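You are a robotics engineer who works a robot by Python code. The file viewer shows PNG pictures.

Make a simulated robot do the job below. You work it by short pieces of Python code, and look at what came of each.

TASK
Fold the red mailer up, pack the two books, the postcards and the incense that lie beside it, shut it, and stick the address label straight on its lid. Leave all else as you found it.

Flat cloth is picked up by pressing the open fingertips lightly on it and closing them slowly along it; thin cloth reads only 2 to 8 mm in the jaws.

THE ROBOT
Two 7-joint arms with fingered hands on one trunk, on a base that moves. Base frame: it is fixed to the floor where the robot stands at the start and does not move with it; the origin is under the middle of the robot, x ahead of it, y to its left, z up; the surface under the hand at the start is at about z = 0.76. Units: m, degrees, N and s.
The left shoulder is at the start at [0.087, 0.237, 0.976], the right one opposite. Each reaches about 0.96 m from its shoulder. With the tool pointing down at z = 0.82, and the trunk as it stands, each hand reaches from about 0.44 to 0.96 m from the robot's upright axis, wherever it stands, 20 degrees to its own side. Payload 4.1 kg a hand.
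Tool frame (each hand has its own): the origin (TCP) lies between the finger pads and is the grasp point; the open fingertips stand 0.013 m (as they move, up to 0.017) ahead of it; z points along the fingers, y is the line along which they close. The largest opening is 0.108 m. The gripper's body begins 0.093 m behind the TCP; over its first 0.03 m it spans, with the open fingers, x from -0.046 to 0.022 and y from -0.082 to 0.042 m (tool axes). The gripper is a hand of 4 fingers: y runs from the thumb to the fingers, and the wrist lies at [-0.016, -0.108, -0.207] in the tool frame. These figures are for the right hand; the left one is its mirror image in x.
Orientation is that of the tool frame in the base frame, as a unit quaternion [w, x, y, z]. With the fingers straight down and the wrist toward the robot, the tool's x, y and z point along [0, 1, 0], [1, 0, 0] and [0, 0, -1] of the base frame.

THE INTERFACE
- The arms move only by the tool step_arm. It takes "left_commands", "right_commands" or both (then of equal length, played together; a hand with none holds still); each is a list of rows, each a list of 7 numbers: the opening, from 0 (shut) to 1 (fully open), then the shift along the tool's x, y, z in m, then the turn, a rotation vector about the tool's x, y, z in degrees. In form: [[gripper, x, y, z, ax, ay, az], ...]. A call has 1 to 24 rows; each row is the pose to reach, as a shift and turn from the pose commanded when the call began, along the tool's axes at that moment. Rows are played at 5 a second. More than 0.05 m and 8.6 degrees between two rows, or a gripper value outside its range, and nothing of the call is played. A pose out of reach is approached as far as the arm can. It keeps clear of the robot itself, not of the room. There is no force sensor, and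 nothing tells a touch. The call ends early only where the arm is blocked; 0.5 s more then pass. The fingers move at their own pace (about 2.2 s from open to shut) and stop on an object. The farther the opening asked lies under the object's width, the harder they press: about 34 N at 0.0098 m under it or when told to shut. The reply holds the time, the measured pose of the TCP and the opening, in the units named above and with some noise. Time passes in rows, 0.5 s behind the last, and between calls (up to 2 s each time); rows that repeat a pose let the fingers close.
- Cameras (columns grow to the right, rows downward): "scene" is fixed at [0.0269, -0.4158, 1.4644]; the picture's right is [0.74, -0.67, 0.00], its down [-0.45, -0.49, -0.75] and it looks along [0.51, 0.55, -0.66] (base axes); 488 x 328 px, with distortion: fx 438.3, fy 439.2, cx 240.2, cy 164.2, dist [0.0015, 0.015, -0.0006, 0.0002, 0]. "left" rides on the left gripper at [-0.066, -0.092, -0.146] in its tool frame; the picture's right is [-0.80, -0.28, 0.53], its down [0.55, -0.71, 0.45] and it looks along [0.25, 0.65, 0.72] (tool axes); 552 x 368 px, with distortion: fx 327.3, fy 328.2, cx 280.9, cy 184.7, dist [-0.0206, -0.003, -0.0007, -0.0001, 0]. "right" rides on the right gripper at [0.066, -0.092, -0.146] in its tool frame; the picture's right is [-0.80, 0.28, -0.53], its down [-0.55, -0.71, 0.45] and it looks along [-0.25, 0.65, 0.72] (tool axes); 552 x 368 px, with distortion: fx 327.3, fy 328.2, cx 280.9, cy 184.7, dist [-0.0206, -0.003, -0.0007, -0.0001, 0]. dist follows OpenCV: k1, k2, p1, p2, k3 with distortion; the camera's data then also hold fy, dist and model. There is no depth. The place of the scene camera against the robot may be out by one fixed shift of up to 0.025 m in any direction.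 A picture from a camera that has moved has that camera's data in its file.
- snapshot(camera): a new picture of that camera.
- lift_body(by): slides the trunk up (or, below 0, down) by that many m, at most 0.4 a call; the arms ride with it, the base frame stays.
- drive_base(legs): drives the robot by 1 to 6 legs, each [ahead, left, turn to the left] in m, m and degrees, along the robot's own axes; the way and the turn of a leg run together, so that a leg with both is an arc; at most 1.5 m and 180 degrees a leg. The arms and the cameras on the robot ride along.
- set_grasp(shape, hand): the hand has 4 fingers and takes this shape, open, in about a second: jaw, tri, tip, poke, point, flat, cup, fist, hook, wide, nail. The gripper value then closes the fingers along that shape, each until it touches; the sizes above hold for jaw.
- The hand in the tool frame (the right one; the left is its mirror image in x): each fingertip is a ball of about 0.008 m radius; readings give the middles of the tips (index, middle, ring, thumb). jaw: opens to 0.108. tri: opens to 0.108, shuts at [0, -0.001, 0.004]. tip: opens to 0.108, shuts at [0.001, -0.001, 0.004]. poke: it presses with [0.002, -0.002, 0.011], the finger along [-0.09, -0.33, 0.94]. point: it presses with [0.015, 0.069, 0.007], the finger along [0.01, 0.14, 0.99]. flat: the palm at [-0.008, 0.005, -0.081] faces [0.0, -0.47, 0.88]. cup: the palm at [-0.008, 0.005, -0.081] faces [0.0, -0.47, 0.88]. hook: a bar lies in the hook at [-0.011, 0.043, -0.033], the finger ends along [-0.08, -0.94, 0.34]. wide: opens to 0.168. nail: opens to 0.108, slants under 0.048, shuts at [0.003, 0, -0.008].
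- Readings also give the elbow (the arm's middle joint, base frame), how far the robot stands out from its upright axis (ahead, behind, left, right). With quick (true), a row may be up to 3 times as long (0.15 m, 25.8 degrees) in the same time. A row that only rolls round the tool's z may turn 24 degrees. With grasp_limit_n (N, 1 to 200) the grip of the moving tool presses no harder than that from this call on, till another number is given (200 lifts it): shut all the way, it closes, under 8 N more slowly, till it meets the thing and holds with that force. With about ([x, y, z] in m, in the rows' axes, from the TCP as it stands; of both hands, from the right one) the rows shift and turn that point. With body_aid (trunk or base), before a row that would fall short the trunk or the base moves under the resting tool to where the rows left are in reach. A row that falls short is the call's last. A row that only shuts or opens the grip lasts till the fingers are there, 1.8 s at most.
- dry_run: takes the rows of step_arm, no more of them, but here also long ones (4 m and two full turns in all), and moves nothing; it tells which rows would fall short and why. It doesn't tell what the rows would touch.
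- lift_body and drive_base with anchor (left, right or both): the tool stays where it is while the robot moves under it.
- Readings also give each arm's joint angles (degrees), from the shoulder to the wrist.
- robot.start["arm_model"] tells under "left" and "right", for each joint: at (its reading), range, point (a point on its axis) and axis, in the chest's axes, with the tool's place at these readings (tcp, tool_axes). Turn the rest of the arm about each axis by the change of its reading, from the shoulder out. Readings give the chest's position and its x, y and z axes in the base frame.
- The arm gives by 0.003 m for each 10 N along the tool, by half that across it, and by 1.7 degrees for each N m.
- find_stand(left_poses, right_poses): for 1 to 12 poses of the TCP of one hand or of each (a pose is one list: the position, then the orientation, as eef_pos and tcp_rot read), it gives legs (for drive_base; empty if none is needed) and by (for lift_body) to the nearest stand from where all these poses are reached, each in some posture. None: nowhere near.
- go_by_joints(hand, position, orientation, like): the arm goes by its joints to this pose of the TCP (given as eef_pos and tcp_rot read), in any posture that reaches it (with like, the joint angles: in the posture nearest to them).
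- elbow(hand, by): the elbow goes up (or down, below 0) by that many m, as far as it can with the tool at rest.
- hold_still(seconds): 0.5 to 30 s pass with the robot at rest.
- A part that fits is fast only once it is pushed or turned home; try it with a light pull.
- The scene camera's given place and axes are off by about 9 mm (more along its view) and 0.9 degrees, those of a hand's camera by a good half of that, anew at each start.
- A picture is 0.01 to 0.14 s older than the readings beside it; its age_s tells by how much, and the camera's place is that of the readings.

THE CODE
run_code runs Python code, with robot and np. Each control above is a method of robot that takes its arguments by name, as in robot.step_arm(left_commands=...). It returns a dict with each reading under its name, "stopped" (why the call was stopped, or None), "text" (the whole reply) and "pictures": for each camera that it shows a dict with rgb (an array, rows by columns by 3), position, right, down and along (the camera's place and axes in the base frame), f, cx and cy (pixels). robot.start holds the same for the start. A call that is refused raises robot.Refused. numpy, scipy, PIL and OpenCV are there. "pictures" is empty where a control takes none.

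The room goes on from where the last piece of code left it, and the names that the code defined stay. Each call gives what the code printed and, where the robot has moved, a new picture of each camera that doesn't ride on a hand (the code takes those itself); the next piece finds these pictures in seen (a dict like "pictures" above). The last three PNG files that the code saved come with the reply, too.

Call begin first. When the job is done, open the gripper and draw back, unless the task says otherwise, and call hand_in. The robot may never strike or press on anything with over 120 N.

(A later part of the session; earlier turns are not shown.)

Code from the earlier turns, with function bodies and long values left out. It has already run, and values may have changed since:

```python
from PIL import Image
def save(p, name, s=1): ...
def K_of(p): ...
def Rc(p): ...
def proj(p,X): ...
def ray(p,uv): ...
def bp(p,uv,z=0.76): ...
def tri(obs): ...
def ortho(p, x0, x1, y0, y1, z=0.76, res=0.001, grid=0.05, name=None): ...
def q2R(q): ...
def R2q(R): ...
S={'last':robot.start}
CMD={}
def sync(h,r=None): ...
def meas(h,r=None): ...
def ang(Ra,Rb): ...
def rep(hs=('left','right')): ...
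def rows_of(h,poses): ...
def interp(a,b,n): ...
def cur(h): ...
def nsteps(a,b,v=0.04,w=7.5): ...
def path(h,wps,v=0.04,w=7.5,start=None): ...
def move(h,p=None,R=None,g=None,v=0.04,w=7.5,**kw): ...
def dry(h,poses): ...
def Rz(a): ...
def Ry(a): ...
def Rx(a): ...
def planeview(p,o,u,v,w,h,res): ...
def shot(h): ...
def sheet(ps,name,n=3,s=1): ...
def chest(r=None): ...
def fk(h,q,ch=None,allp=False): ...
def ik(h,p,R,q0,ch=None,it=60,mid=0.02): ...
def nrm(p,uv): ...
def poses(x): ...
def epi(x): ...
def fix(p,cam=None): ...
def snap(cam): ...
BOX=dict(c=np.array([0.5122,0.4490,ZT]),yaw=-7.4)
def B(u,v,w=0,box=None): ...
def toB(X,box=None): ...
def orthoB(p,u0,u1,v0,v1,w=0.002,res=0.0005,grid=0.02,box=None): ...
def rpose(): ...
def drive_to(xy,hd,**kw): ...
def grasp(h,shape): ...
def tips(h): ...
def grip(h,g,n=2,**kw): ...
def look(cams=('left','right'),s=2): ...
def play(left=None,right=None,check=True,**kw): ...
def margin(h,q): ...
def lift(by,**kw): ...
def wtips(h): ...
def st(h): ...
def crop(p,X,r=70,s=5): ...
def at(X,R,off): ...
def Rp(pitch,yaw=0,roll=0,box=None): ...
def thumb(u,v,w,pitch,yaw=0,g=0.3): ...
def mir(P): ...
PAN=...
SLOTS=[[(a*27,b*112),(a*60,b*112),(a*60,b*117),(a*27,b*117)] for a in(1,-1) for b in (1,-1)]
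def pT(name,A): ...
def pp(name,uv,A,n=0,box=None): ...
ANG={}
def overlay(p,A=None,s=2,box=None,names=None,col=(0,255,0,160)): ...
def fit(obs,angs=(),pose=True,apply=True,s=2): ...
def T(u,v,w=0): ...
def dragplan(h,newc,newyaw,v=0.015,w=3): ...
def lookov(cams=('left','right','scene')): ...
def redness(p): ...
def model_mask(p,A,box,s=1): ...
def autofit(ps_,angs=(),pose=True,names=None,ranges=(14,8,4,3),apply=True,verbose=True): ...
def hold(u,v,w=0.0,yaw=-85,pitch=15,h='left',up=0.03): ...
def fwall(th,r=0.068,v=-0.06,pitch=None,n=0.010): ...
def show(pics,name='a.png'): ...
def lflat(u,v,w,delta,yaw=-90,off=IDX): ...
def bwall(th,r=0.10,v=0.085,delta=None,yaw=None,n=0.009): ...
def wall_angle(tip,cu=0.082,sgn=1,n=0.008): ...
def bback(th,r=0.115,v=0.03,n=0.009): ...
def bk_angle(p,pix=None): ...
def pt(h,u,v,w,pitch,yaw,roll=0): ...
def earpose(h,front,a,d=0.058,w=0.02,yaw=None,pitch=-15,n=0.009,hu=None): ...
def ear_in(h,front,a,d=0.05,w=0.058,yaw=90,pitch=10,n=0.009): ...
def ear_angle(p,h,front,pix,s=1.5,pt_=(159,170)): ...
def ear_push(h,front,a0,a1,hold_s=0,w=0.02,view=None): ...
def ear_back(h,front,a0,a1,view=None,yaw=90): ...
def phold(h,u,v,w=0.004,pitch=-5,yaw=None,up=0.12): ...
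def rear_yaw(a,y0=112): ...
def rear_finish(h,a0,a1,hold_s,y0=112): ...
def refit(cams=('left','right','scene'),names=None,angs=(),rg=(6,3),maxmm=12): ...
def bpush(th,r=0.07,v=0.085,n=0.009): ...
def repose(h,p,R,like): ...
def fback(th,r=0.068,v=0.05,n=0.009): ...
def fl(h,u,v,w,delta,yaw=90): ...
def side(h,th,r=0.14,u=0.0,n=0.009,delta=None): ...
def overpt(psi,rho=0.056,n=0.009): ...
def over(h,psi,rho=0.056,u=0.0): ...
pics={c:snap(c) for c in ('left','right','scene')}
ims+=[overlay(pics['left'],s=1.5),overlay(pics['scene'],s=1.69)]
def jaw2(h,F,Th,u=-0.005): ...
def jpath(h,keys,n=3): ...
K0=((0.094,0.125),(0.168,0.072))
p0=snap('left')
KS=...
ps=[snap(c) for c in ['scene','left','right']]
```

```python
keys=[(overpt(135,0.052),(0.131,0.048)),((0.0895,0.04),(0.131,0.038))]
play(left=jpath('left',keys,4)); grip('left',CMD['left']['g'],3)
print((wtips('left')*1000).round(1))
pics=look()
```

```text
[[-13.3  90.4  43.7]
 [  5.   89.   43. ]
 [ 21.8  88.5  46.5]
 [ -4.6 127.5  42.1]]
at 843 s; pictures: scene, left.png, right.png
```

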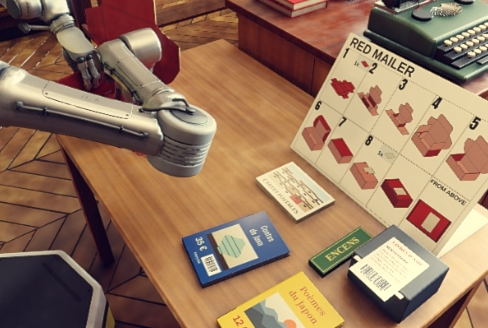

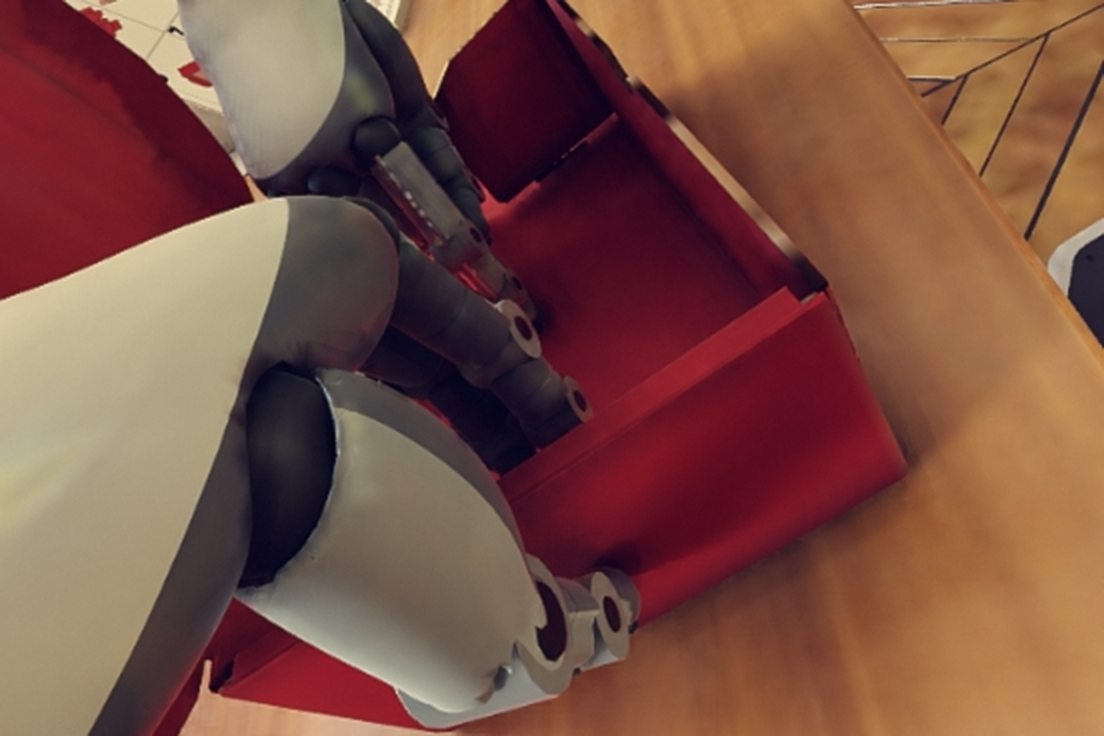

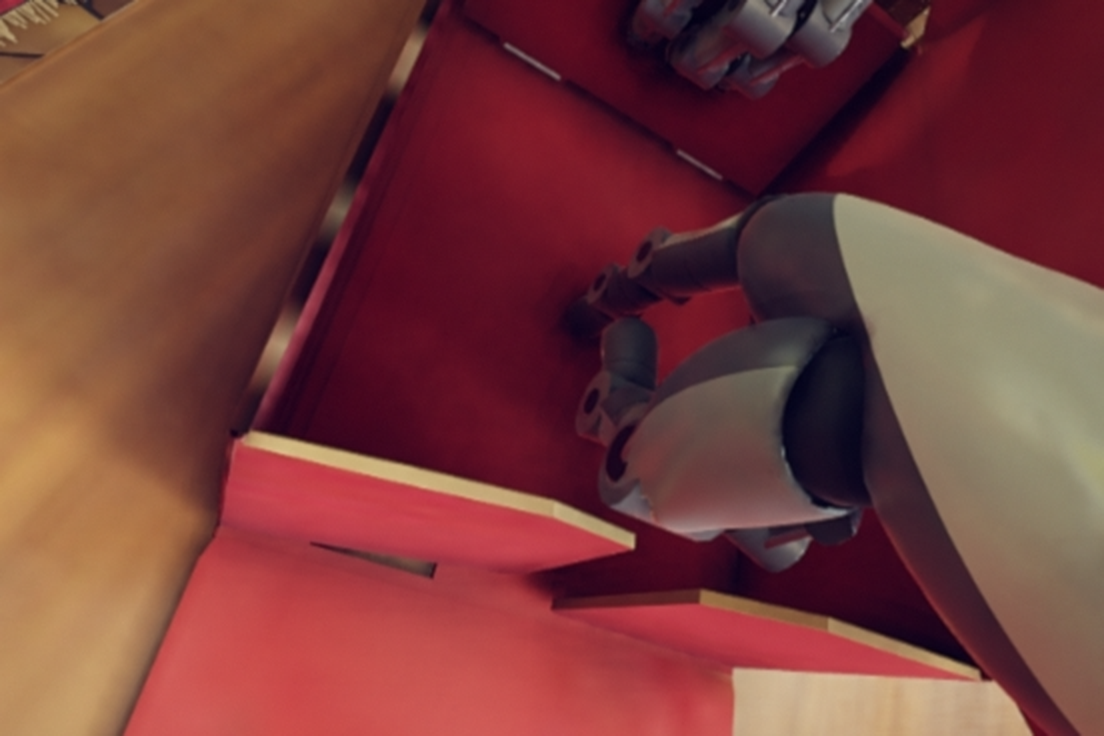

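```python
keys=[((0.0895,0.04),(0.131,0.038)),((0.106,0.0315),(0.131,0.032))]
play(left=jpath('left',keys,5),grasp_limit_n=20); grip('left',CMD['left']['g'],3)
print((wtips('left')*1000).round(1))
a=snap('right')
grip('left',0,4,grasp_limit_n=20)
print((wtips('left')*1000).round(1)); print(S['last']['text'])
b=snap('right'); c=snap('left')
save(a,'a.png',2);save(b,'b.png',2);save(c,'c.png',2)
```

```text
[[-14.3  94.3  38.4]
 [  5.   94.7  38.8]
 [ 22.1  95.3  42.1]
 [ -4.9 128.3  40.7]]
[[-14.3  94.3  38.4]
 [  5.   94.7  38.8]
 [ 20.9  95.   42.3]
 [ -4.9 128.3  40.7]]
time_s: 847.4
left_eef_pos: [0.4431, 0.6647, 0.8027]
left_tcp_rot: [-0.002, 0.999, 0.055, -0.001]
left_grip_width: 0.0215
left_shape: jaw
left_fingertips: [[-0.009, 0.0176, 0.0042], [0.0103, 0.0171, 0.0038], [0.0262, 0.0167, 0.0003], [0.0003, -0.0165, 0.0021]]
left_joint angles: [71.0, 60.0, -85.1, 127.8, 81.6, -38.4, -9.4]
left_elbow: [0.2848, 1.0615, 1.1117]
right_eef_pos: [0.4729, 0.4658, 0.7798]
right_tcp_rot: [-0.004, 0.053, 0.996, -0.075]
right_grip_width: 0.0002
right_shape: point
right_fingertips: [[0.0148, 0.0686, -0.0003], [-0.0107, -0.008, -0.0612], [-0.0273, -0.0105, -0.0679], [0.011, 0.0344, -0.0295]]
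right_joint angles: [47.4, 54.8, -59.2, 128.0, 68.1, -65.1, -0.4]
right_elbow: [0.3482, 0.0731, 0.993]
left joints allow a turn about the tool's z of: [190.0, -150.0]
trunk travel left (down, up): [-0.629, 0.311]
robot x, y, heading: [-0.0384, 0.5324, 6.3]
stands out: [0.556, 0.289, 0.565, 0.574]
chest position: [-0.0331, 0.5314, 1.1183]
chest axes: [[0.9939, 0.11, -0.0019], [-0.11, 0.9939, 0.0011], [0.002, -0.0008, 1.0]]
at 847 s; pictures: scene, a.png, b.png, c.png
```

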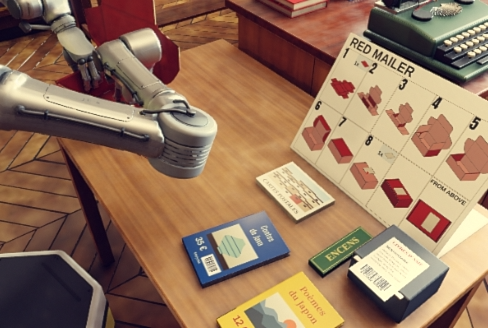

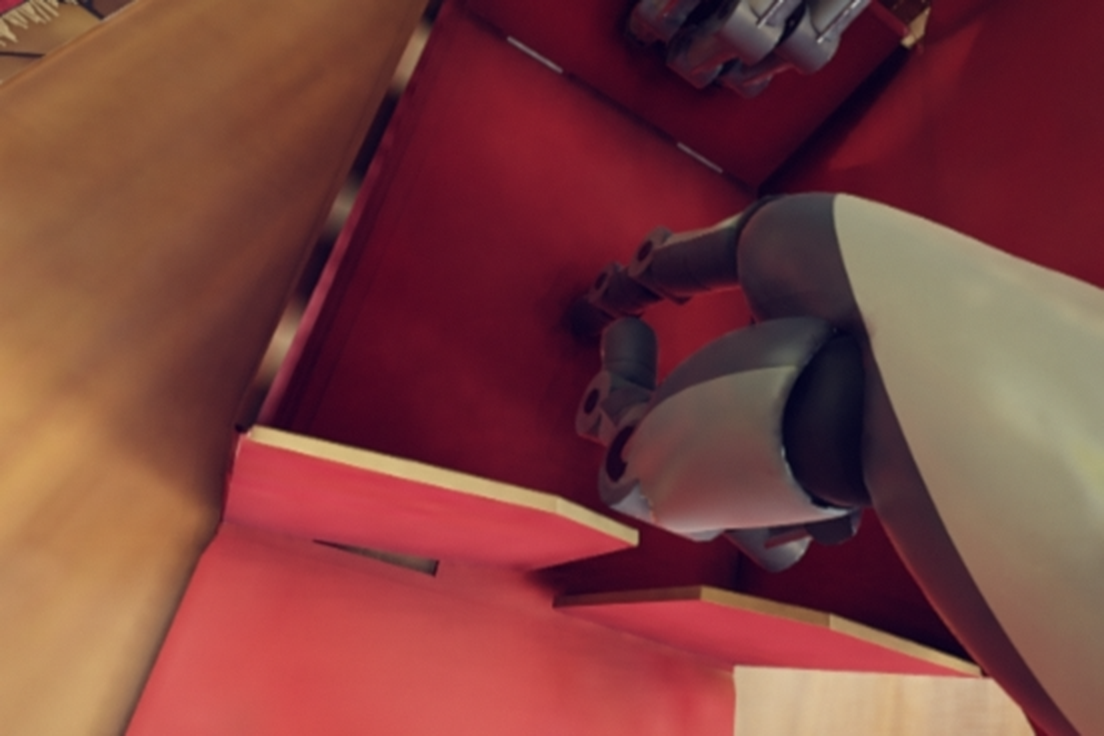

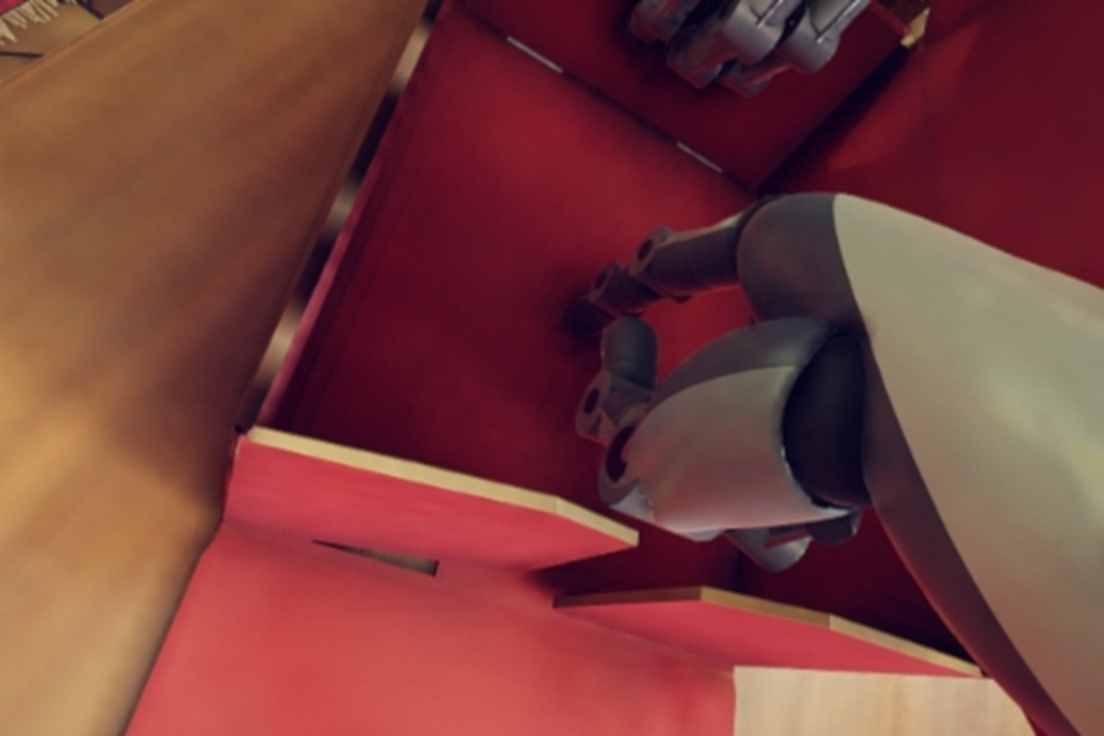

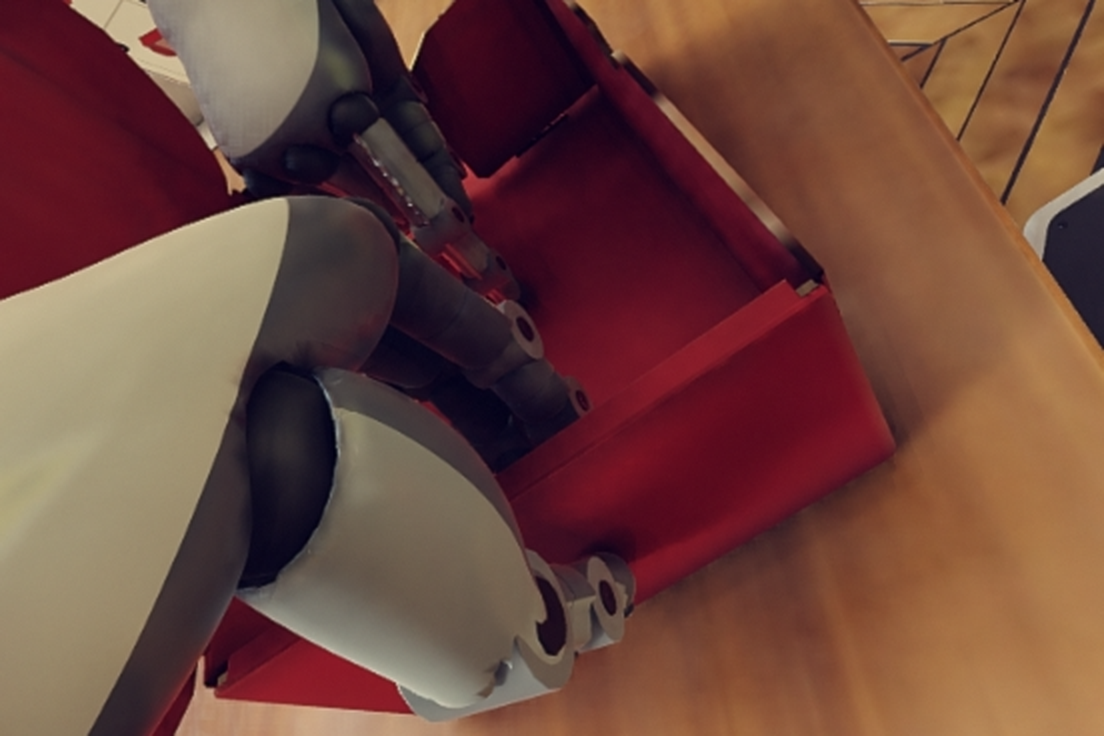

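```python
print((toB(CMD['left']['p'])*1000).round(1),(toB(meas('left')[0])*1000).round(1))
p=CMD['left']['p'].copy()
for dz in [0.004,0.007,0.009]:
    move('left',p+[0,0,dz],g=0,v=0.002); grip('left',0,2)
    print(dz,(toB(CMD['left']['p'])*1000).round(1),(toB(meas('left')[0])*1000).round(1),S['last']['left_grip_width'])
print((wtips('left')*1000).round(1))
pics=look()
```

```text
[ -5.  118.4  35.2] [ -5.2 111.8  42.7]
0.004 [ -5.  118.4  39.2] [ -5.3 112.   43.7] 0.0214
0.007 [ -5.  118.4  42.2] [ -5.5 112.4  44. ] 0.0219
0.009 [ -5.  118.4  44.2] [ -6.3 114.8  45. ] 0.0216
[[-15.4  97.3  40.7]
 [  3.   97.5  41.7]
 [ 21.1  99.2  43.8]
 [ -6.  131.4  43. ]]
at 853 s; pictures: scene, left.png, right.png
```

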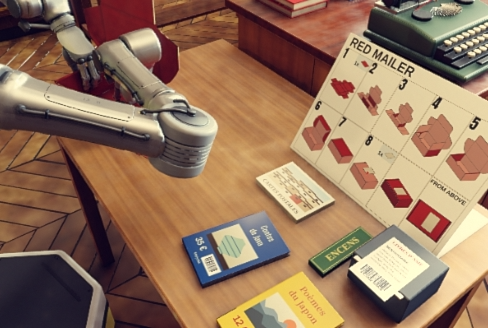

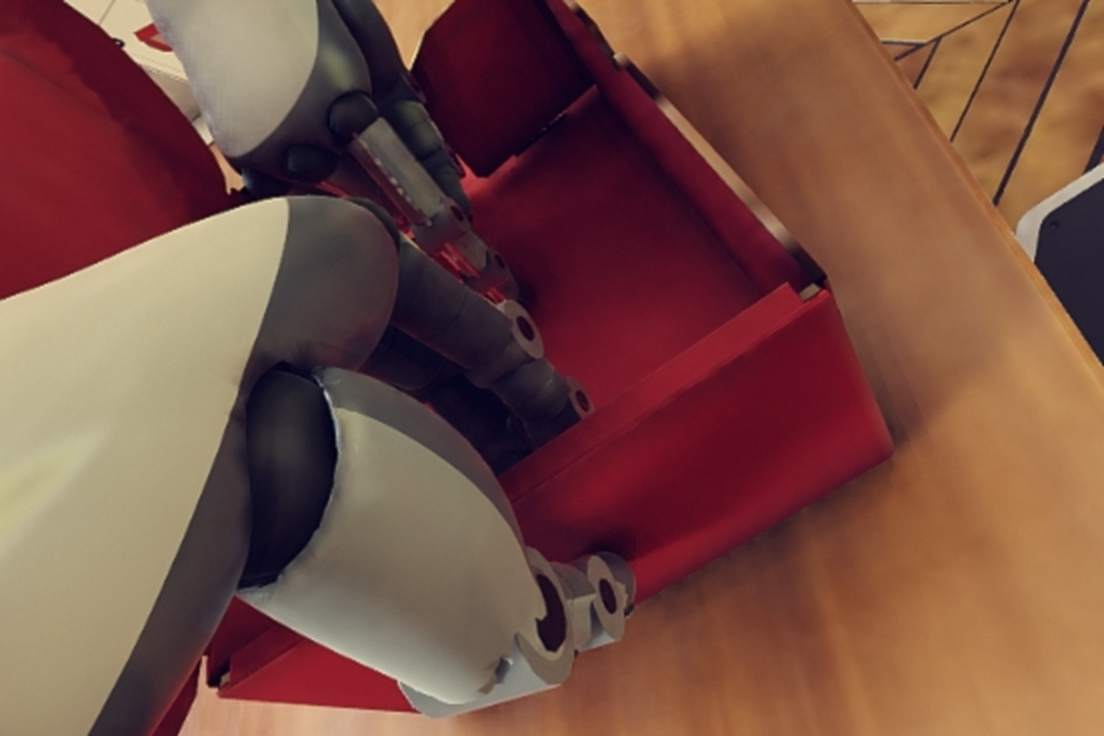

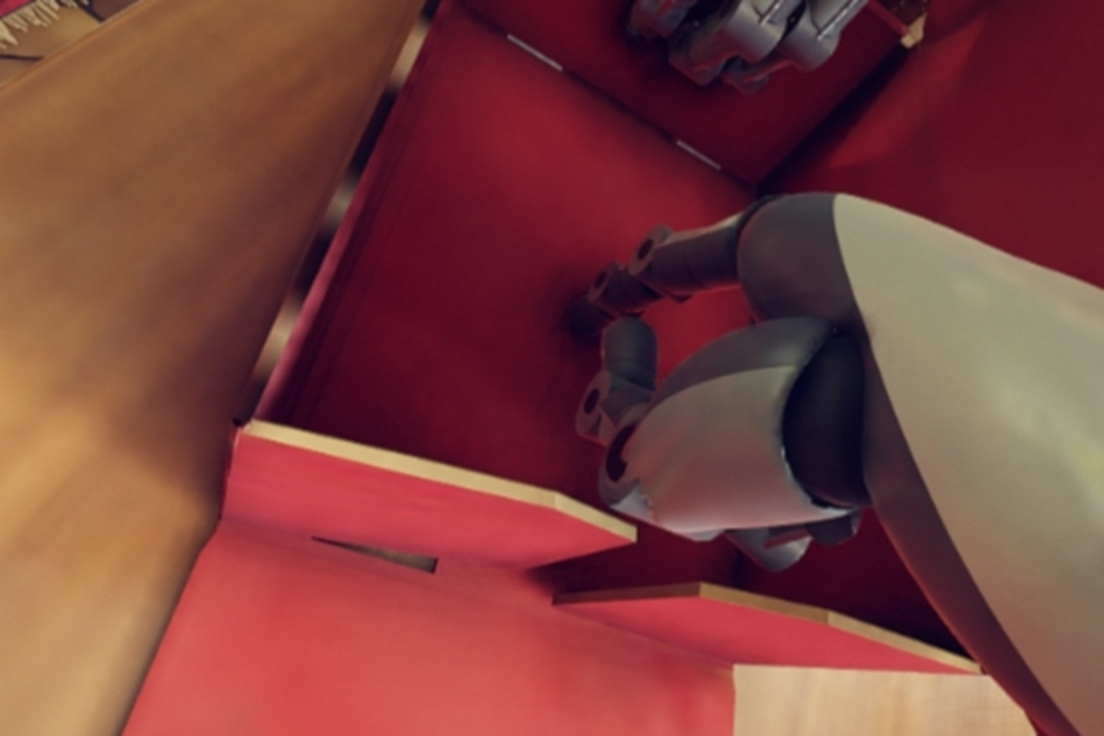

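```python
def zoom(p,x0,y0,x1,y1,s=6,gain=1.0,gamma=1.0):
    im=np.clip((p['rgb'][y0:y1,x0:x1].astype(float)/255)**gamma*gain*255,0,255).astype(np.uint8)
    return Image.fromarray(im).resize(((x1-x0)*s,(y1-y0)*s),Image.BICUBIC)
zoom(pics['left'],350,110,470,240,8,1.2,0.7).save('a.png')
zoom(pics['right'],200,0,480,120,4,1.3,0.6).save('b.png')
zoom(pics['left'],70,280,220,368,7,1.2,0.7).save('c.png')
```

```text
at 853 s; pictures: a.png, b.png, c.png
```

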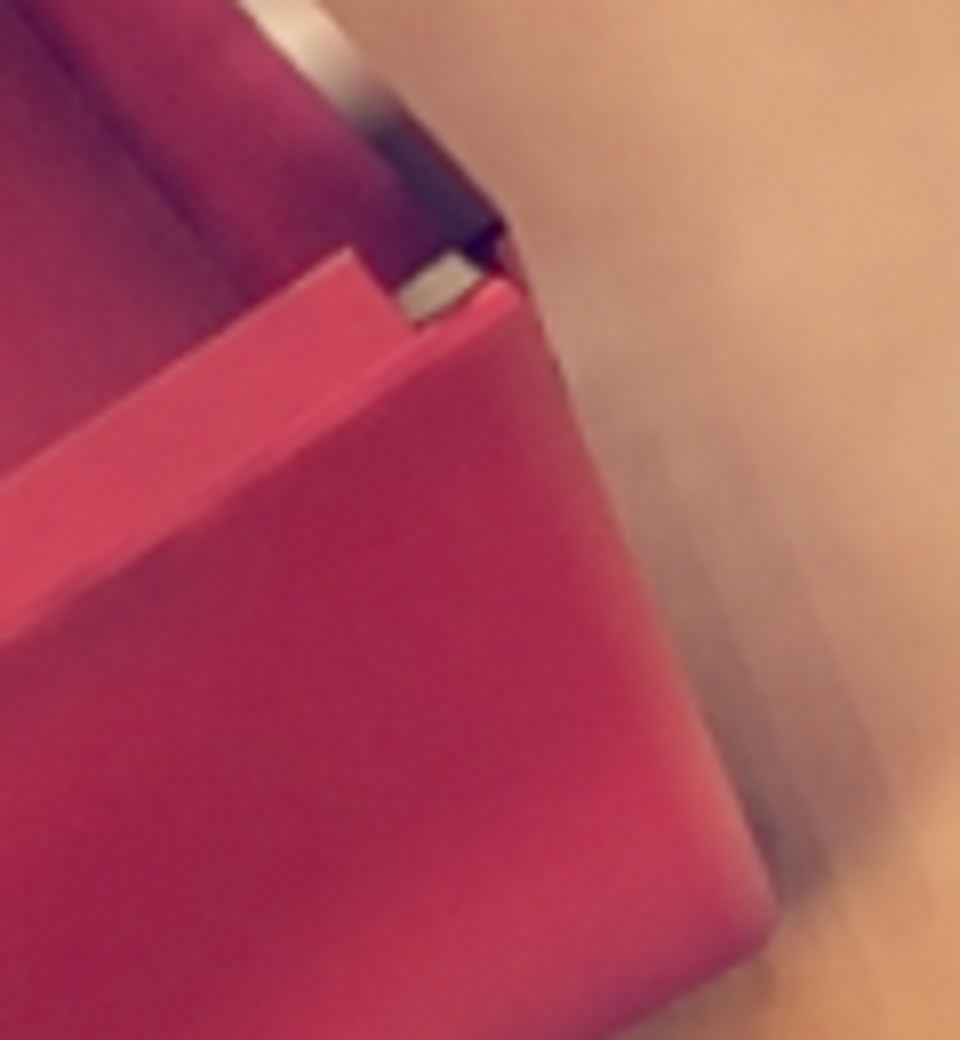

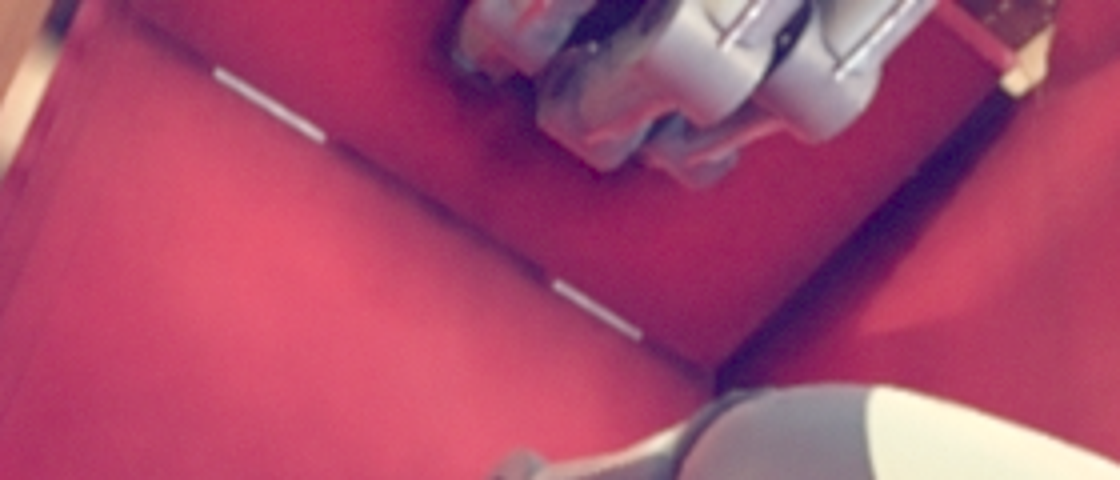

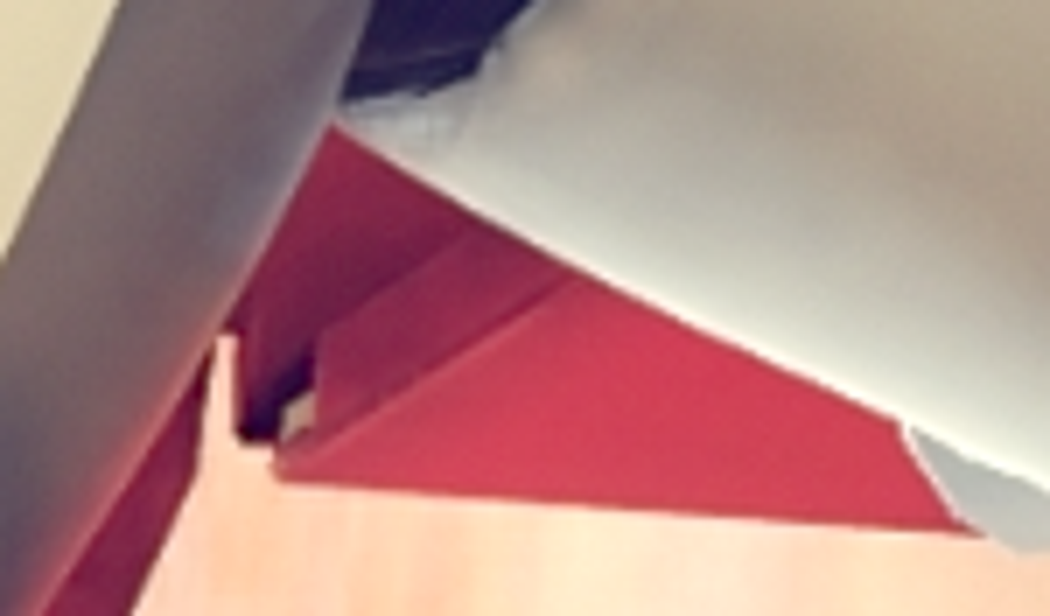

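```python
pr=pics['right']
for uv in [(254.2,18),(281.2,34.7),(338.7,71),(360.2,84.2),(379,95),(232,5)]:
    print(uv,(toB(bp(pr,uv,0.763))*1000).round(1))
# right slot corners
for uv in [(157,269),(218,279),(216.5,286)]:
    print('slot',(toB(bp(pr,uv,0.762))*1000).round(1))
print(SLOTS)
print(PAN['IL'])
A=dict(ANG); A.update(SL=90,GL=90,IL=78,F=90)
overlay(pr,A,2).save('a.png'); overlay(pics['left'],A,2).save('b.png')
```

```text
(254.2, 18) [[-56.3  92.7   3. ]]
(281.2, 34.7) [[-30.6  93.1   3. ]]
(338.7, 71) [[30.4 93.3  3. ]]
(360.2, 84.2) [[55.7 93.9  3. ]]
(379, 95) [[79.2 95.5  3. ]]
(232, 5) [[-76.   91.7   3. ]]
slot [[ -58.3 -115.8    2. ]]
slot [[ -25.7 -111.6    2. ]]
slot [[ -25.5 -115.4    2. ]]
[[(27, 112), (60, 112), (60, 117), (27, 117)], [(27, -112), (60, -112), (60, -117), (27, -117)], [(-27, 112), (-60, 112), (-60, 117), (-27, 117)], [(-27, -112), (-60, -112), (-60, -117), (-27, -117)]]
('GL', (0, 210), (1, 0), [(-78, 210), (-76, 291), (-57, 291), (-57, 294), (-30, 294), (-30, 291), (30, 291), (30, 294), (57, 294), (57, 291), (76, 291), (78, 210)])
at 853 s; pictures: a.png, b.png
```

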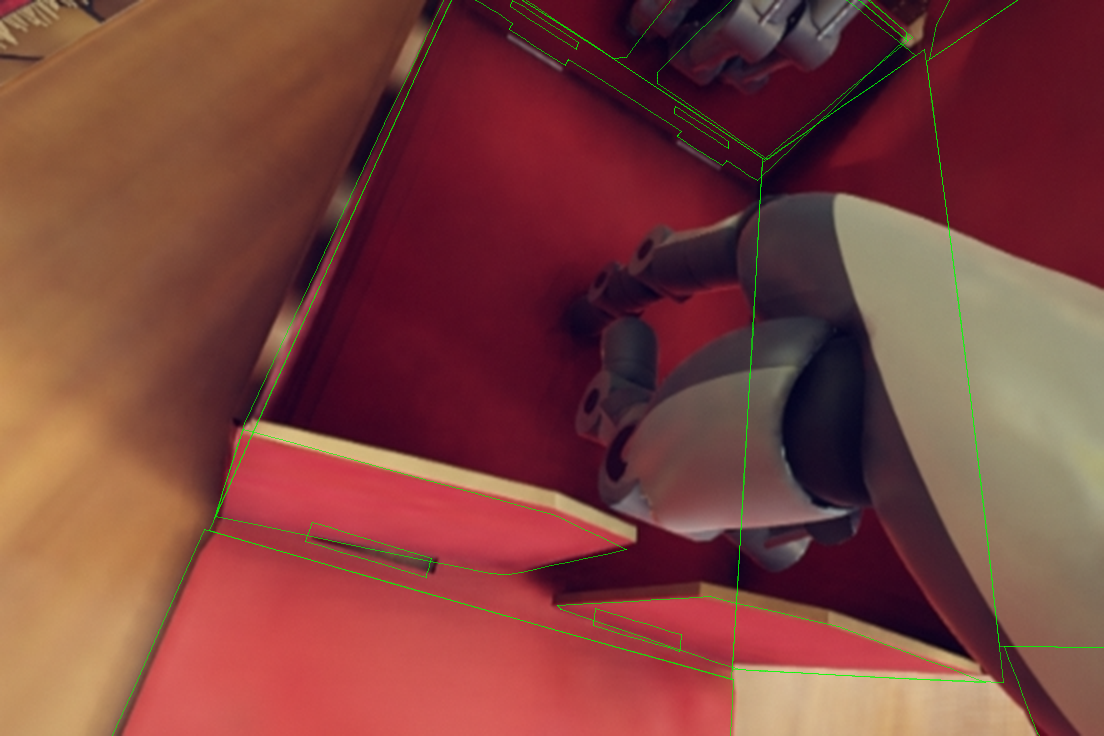

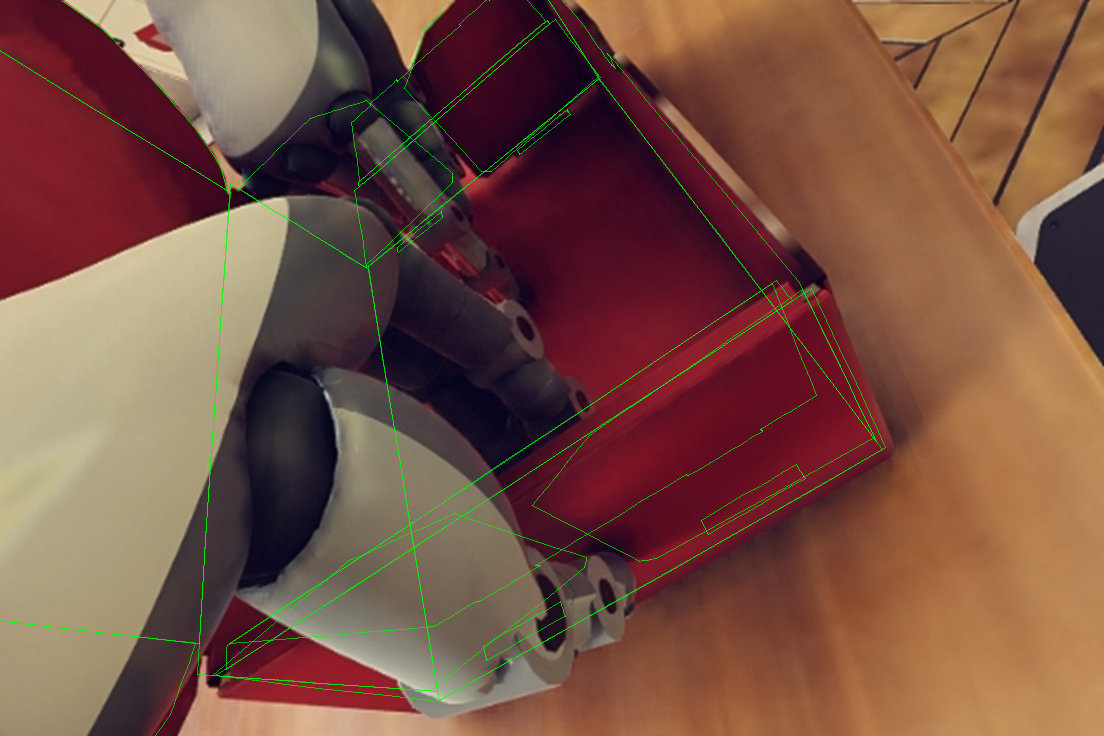

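```python
p0,R0_,_=cur('left'); th=p0+R0_@np.array([0,-0.0165,0.002])
def tilt(a,dv=0,dw=0):
    R=Rp(a,-90); return (th-R@np.array([0,-0.0165,0.002])+B(0,dv,dw)-B(0,0,0),R,0.0)
print(ang(R0_,Rp(0,-90)))
for a in [-3,-6,-9]:
    play(left=[tilt(a,-0.002,0.001)]*4)
    print(a,S['last']['left_grip_width'],(wtips('left')*1000).round(1).tolist())
    if S['last']['left_grip_width']<0.014: break
pics=look()
```

```text
1.1457628381751042
-3 0.0173 [[-13.1, 100.6, 43.5], [3.9, 99.4, 44.7], [22.4, 100.7, 48.1], [-4.4, 131.0, 43.7]]
-6 0.0163 [[-12.3, 101.3, 45.5], [5.5, 100.9, 46.7], [22.4, 101.1, 49.9], [-3.9, 129.8, 44.0]]
-9 0.0155 [[-12.7, 100.2, 47.9], [4.8, 100.5, 48.8], [22.1, 101.5, 52.0], [-4.4, 127.8, 45.5]]
at 857 s; pictures: scene, left.png, right.png
```

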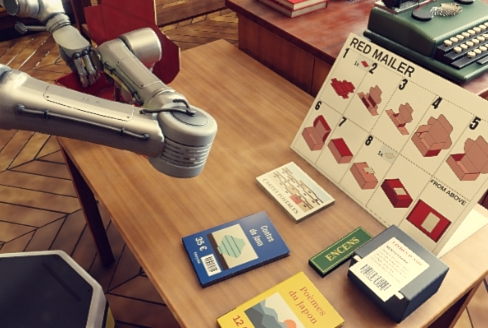

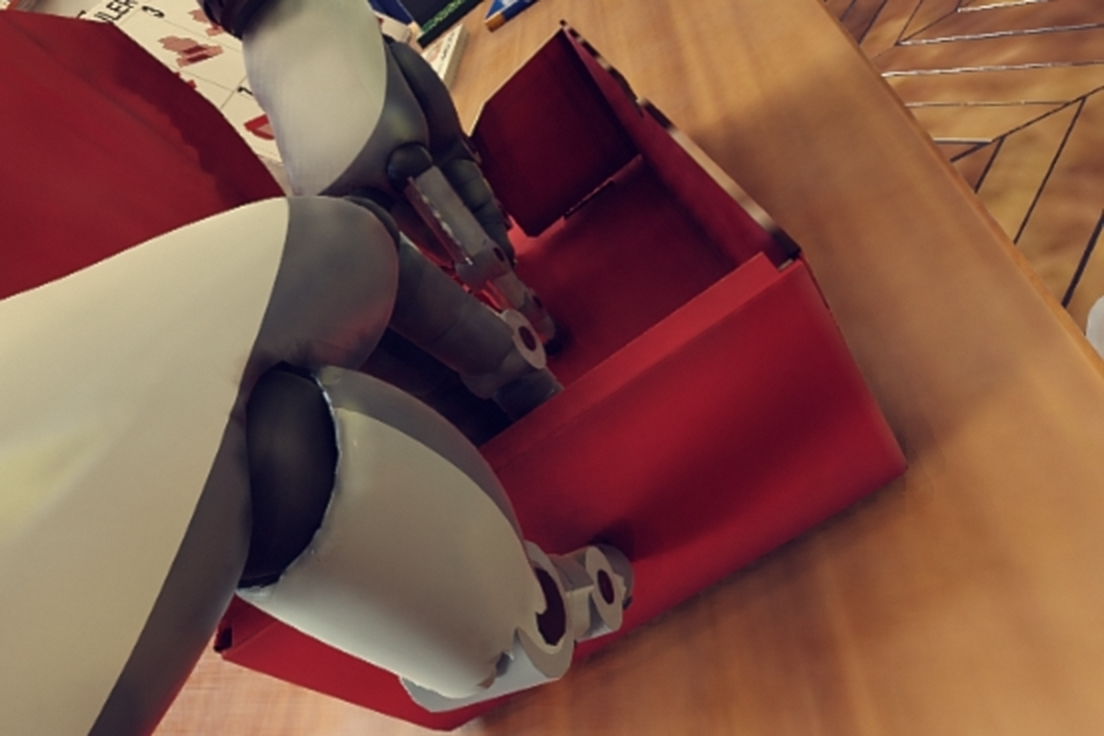

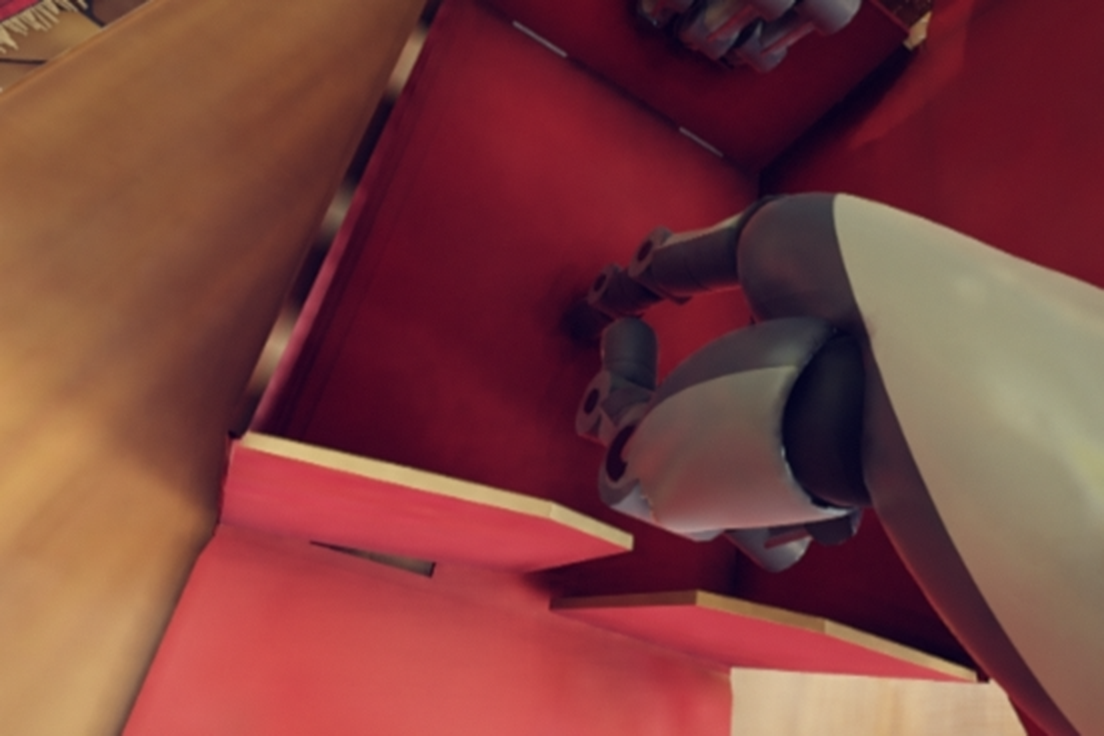

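```python
pr=pics['right']
for uv in [(257,11.5),(283,27.5),(340,64),(361,77.5)]:
    print(uv,(toB(bp(pr,uv,0.763))*1000).round(1))
play(left=[tilt(-9,-0.001,0.001)]*4,grasp_limit_n=34)
print(S['last']['left_grip_width'],(wtips('left')*1000).round(1).tolist())
play(left=[tilt(-9,0.001,0.003)]*4)
print(S['last']['left_grip_width'],(wtips('left')*1000).round(1).tolist())
pics=look()
```

```text
(257, 11.5) [[-55.5 108.3   3. ]]
(283, 27.5) [[-29.8 109.1   3. ]]
(340, 64) [[ 33.3 109.7   3. ]]
(361, 77.5) [[ 59.1 110.    3. ]]
0.008 [[-13.6, 106.4, 48.4], [4.3, 105.6, 49.9], [21.4, 104.4, 52.4], [-5.2, 124.9, 45.7]]
0.0076 [[-9.0, 107.9, 48.1], [3.4, 109.2, 48.6], [20.4, 108.1, 53.4], [-7.2, 127.7, 46.3]]
at 860 s; pictures: scene, left.png, right.png
```

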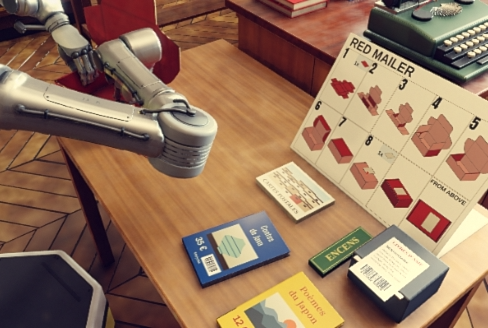

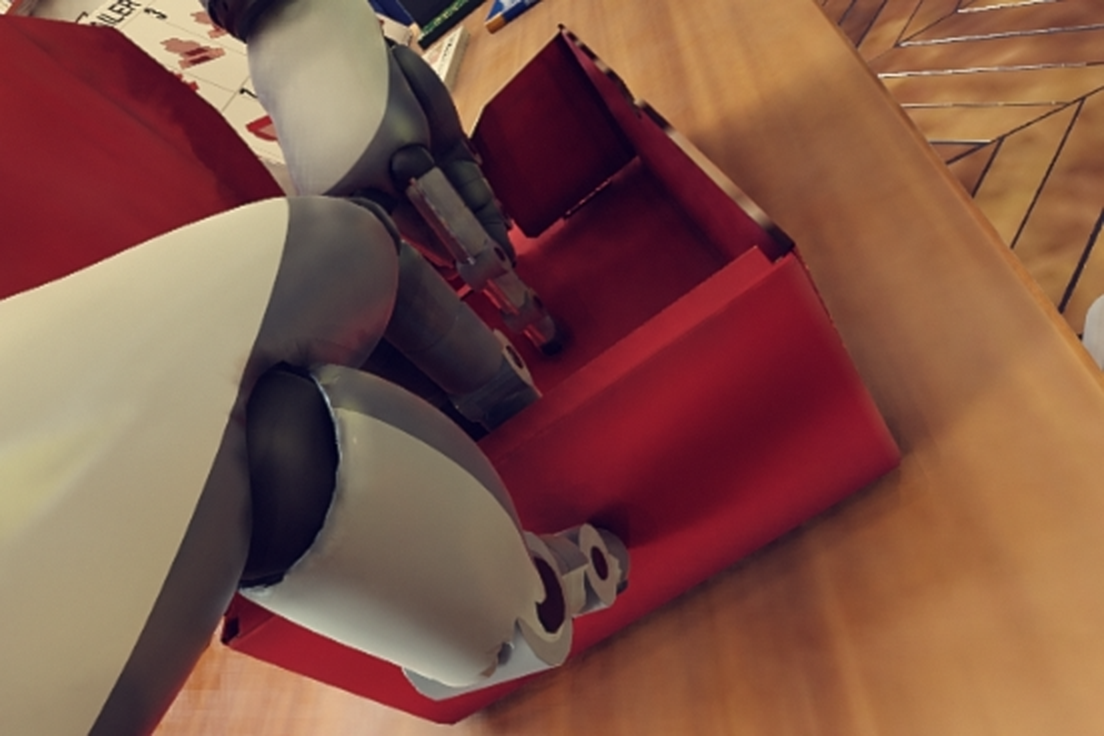

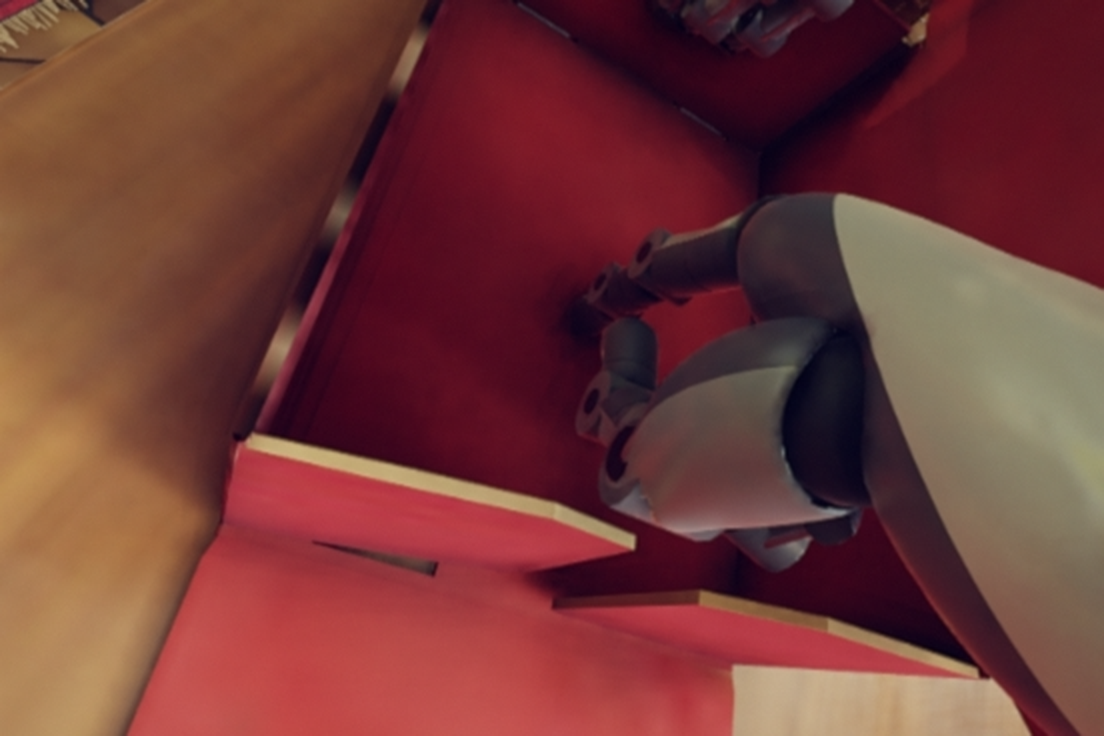

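```python
def tilt2(a,v,w,h='left',u=-0.005):
    s=1 if h=='left' else -1; R=Rp(a,-90*s); return (at(B(u,s*v,w),R,[0,0,0.003]),R,0.0)
for a,w in [(-6,0.046),(-3,0.045),(0,0.044),(3,0.043)]:
    play(left=[tilt2(a,0.119,w)]*3)
    print(a,S['last']['left_grip_width'],(toB(CMD['left']['p'])*1000).round(1),(toB(meas('left')[0])*1000).round(1))
pics=look()
zoom(pics['right'],200,0,480,120,4,1.3,0.6).save('b.png')
```

```text
-6 0.0062 [ -5.  119.3  49. ] [ -5.7 118.   50.7]
-3 0.0062 [ -5.  119.2  48. ] [ -5.3 117.8  49.2]
0 0.0059 [ -5. 119.  47.] [ -6.1 116.7  49.2]
3 0.007 [ -5.  118.8  46. ] [ -4.1 116.5  48.5]
at 864 s; pictures: scene, left.png, right.png, b.png
```

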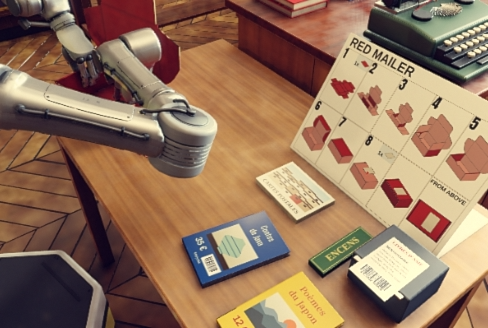

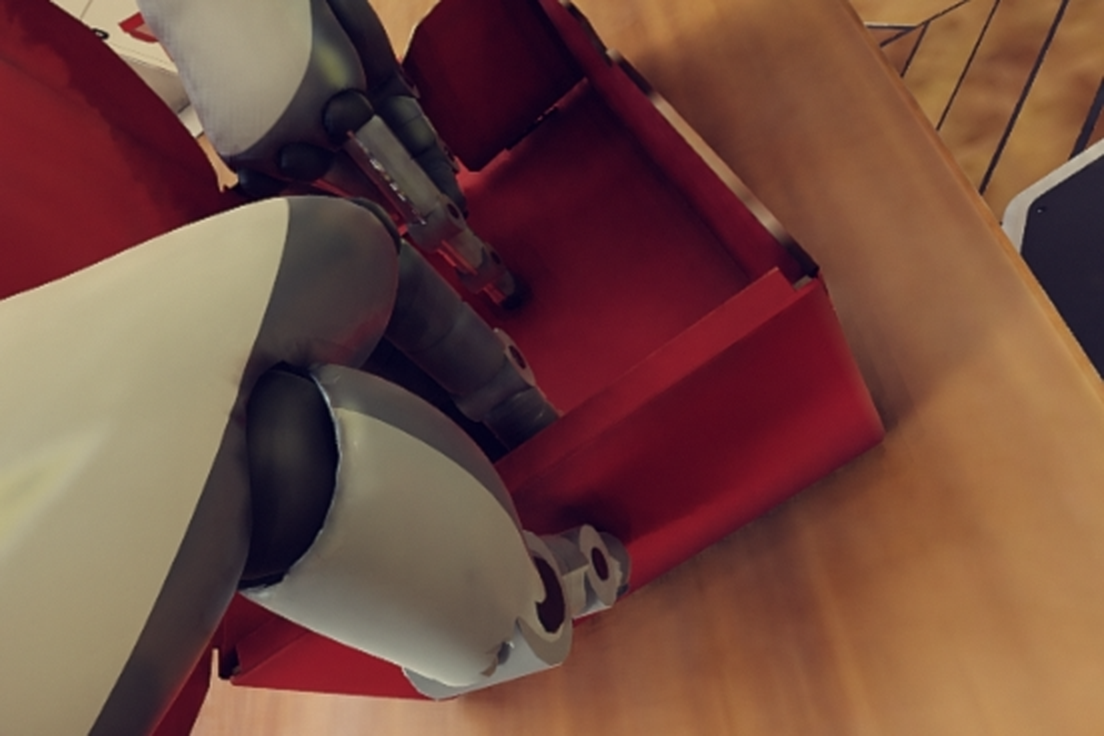

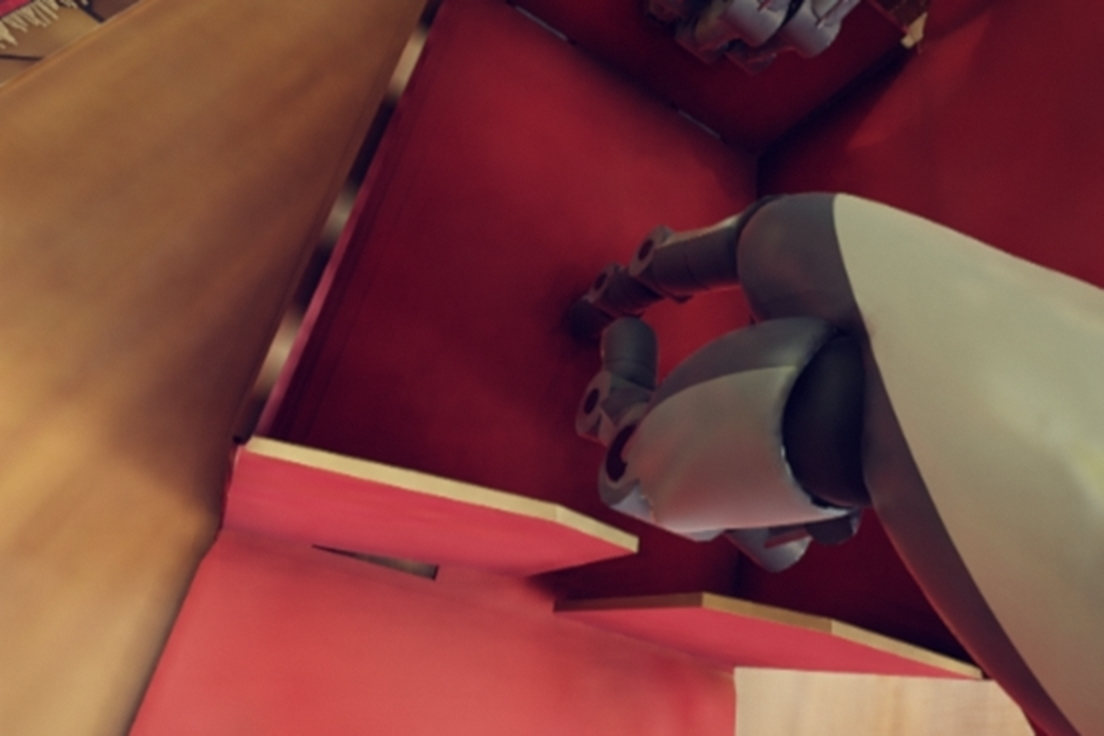

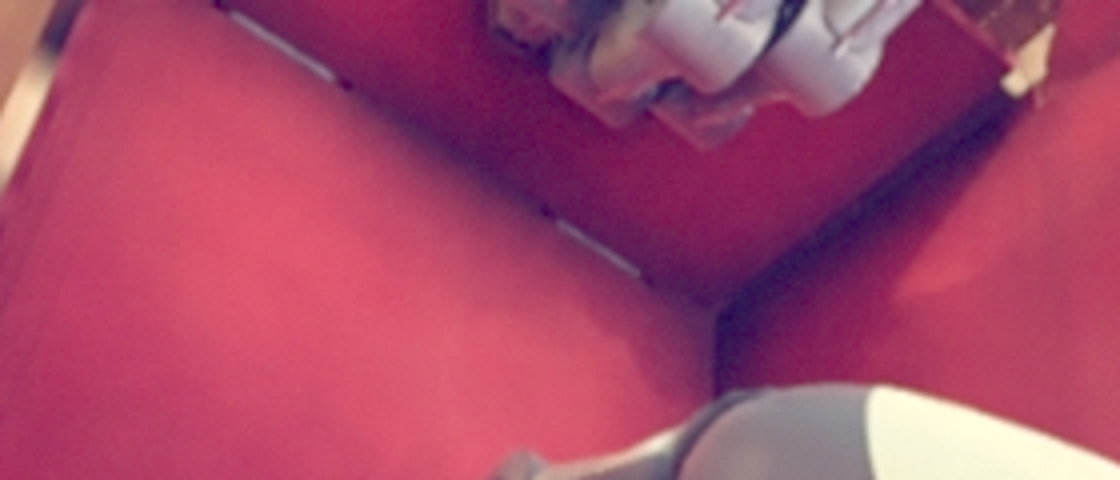

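```python
play(left=[tilt2(1,0.118,0.045)]*2)
S['last']=robot.hold_still(seconds=20)
a=snap('right')
grip('left',0.45,4)
S['last']=robot.hold_still(seconds=1)
pics=look()
zoom(pics['right'],200,0,480,120,4,1.3,0.6).save('b.png')
```

```text
at 889 s; pictures: scene, left.png, right.png, b.png
```

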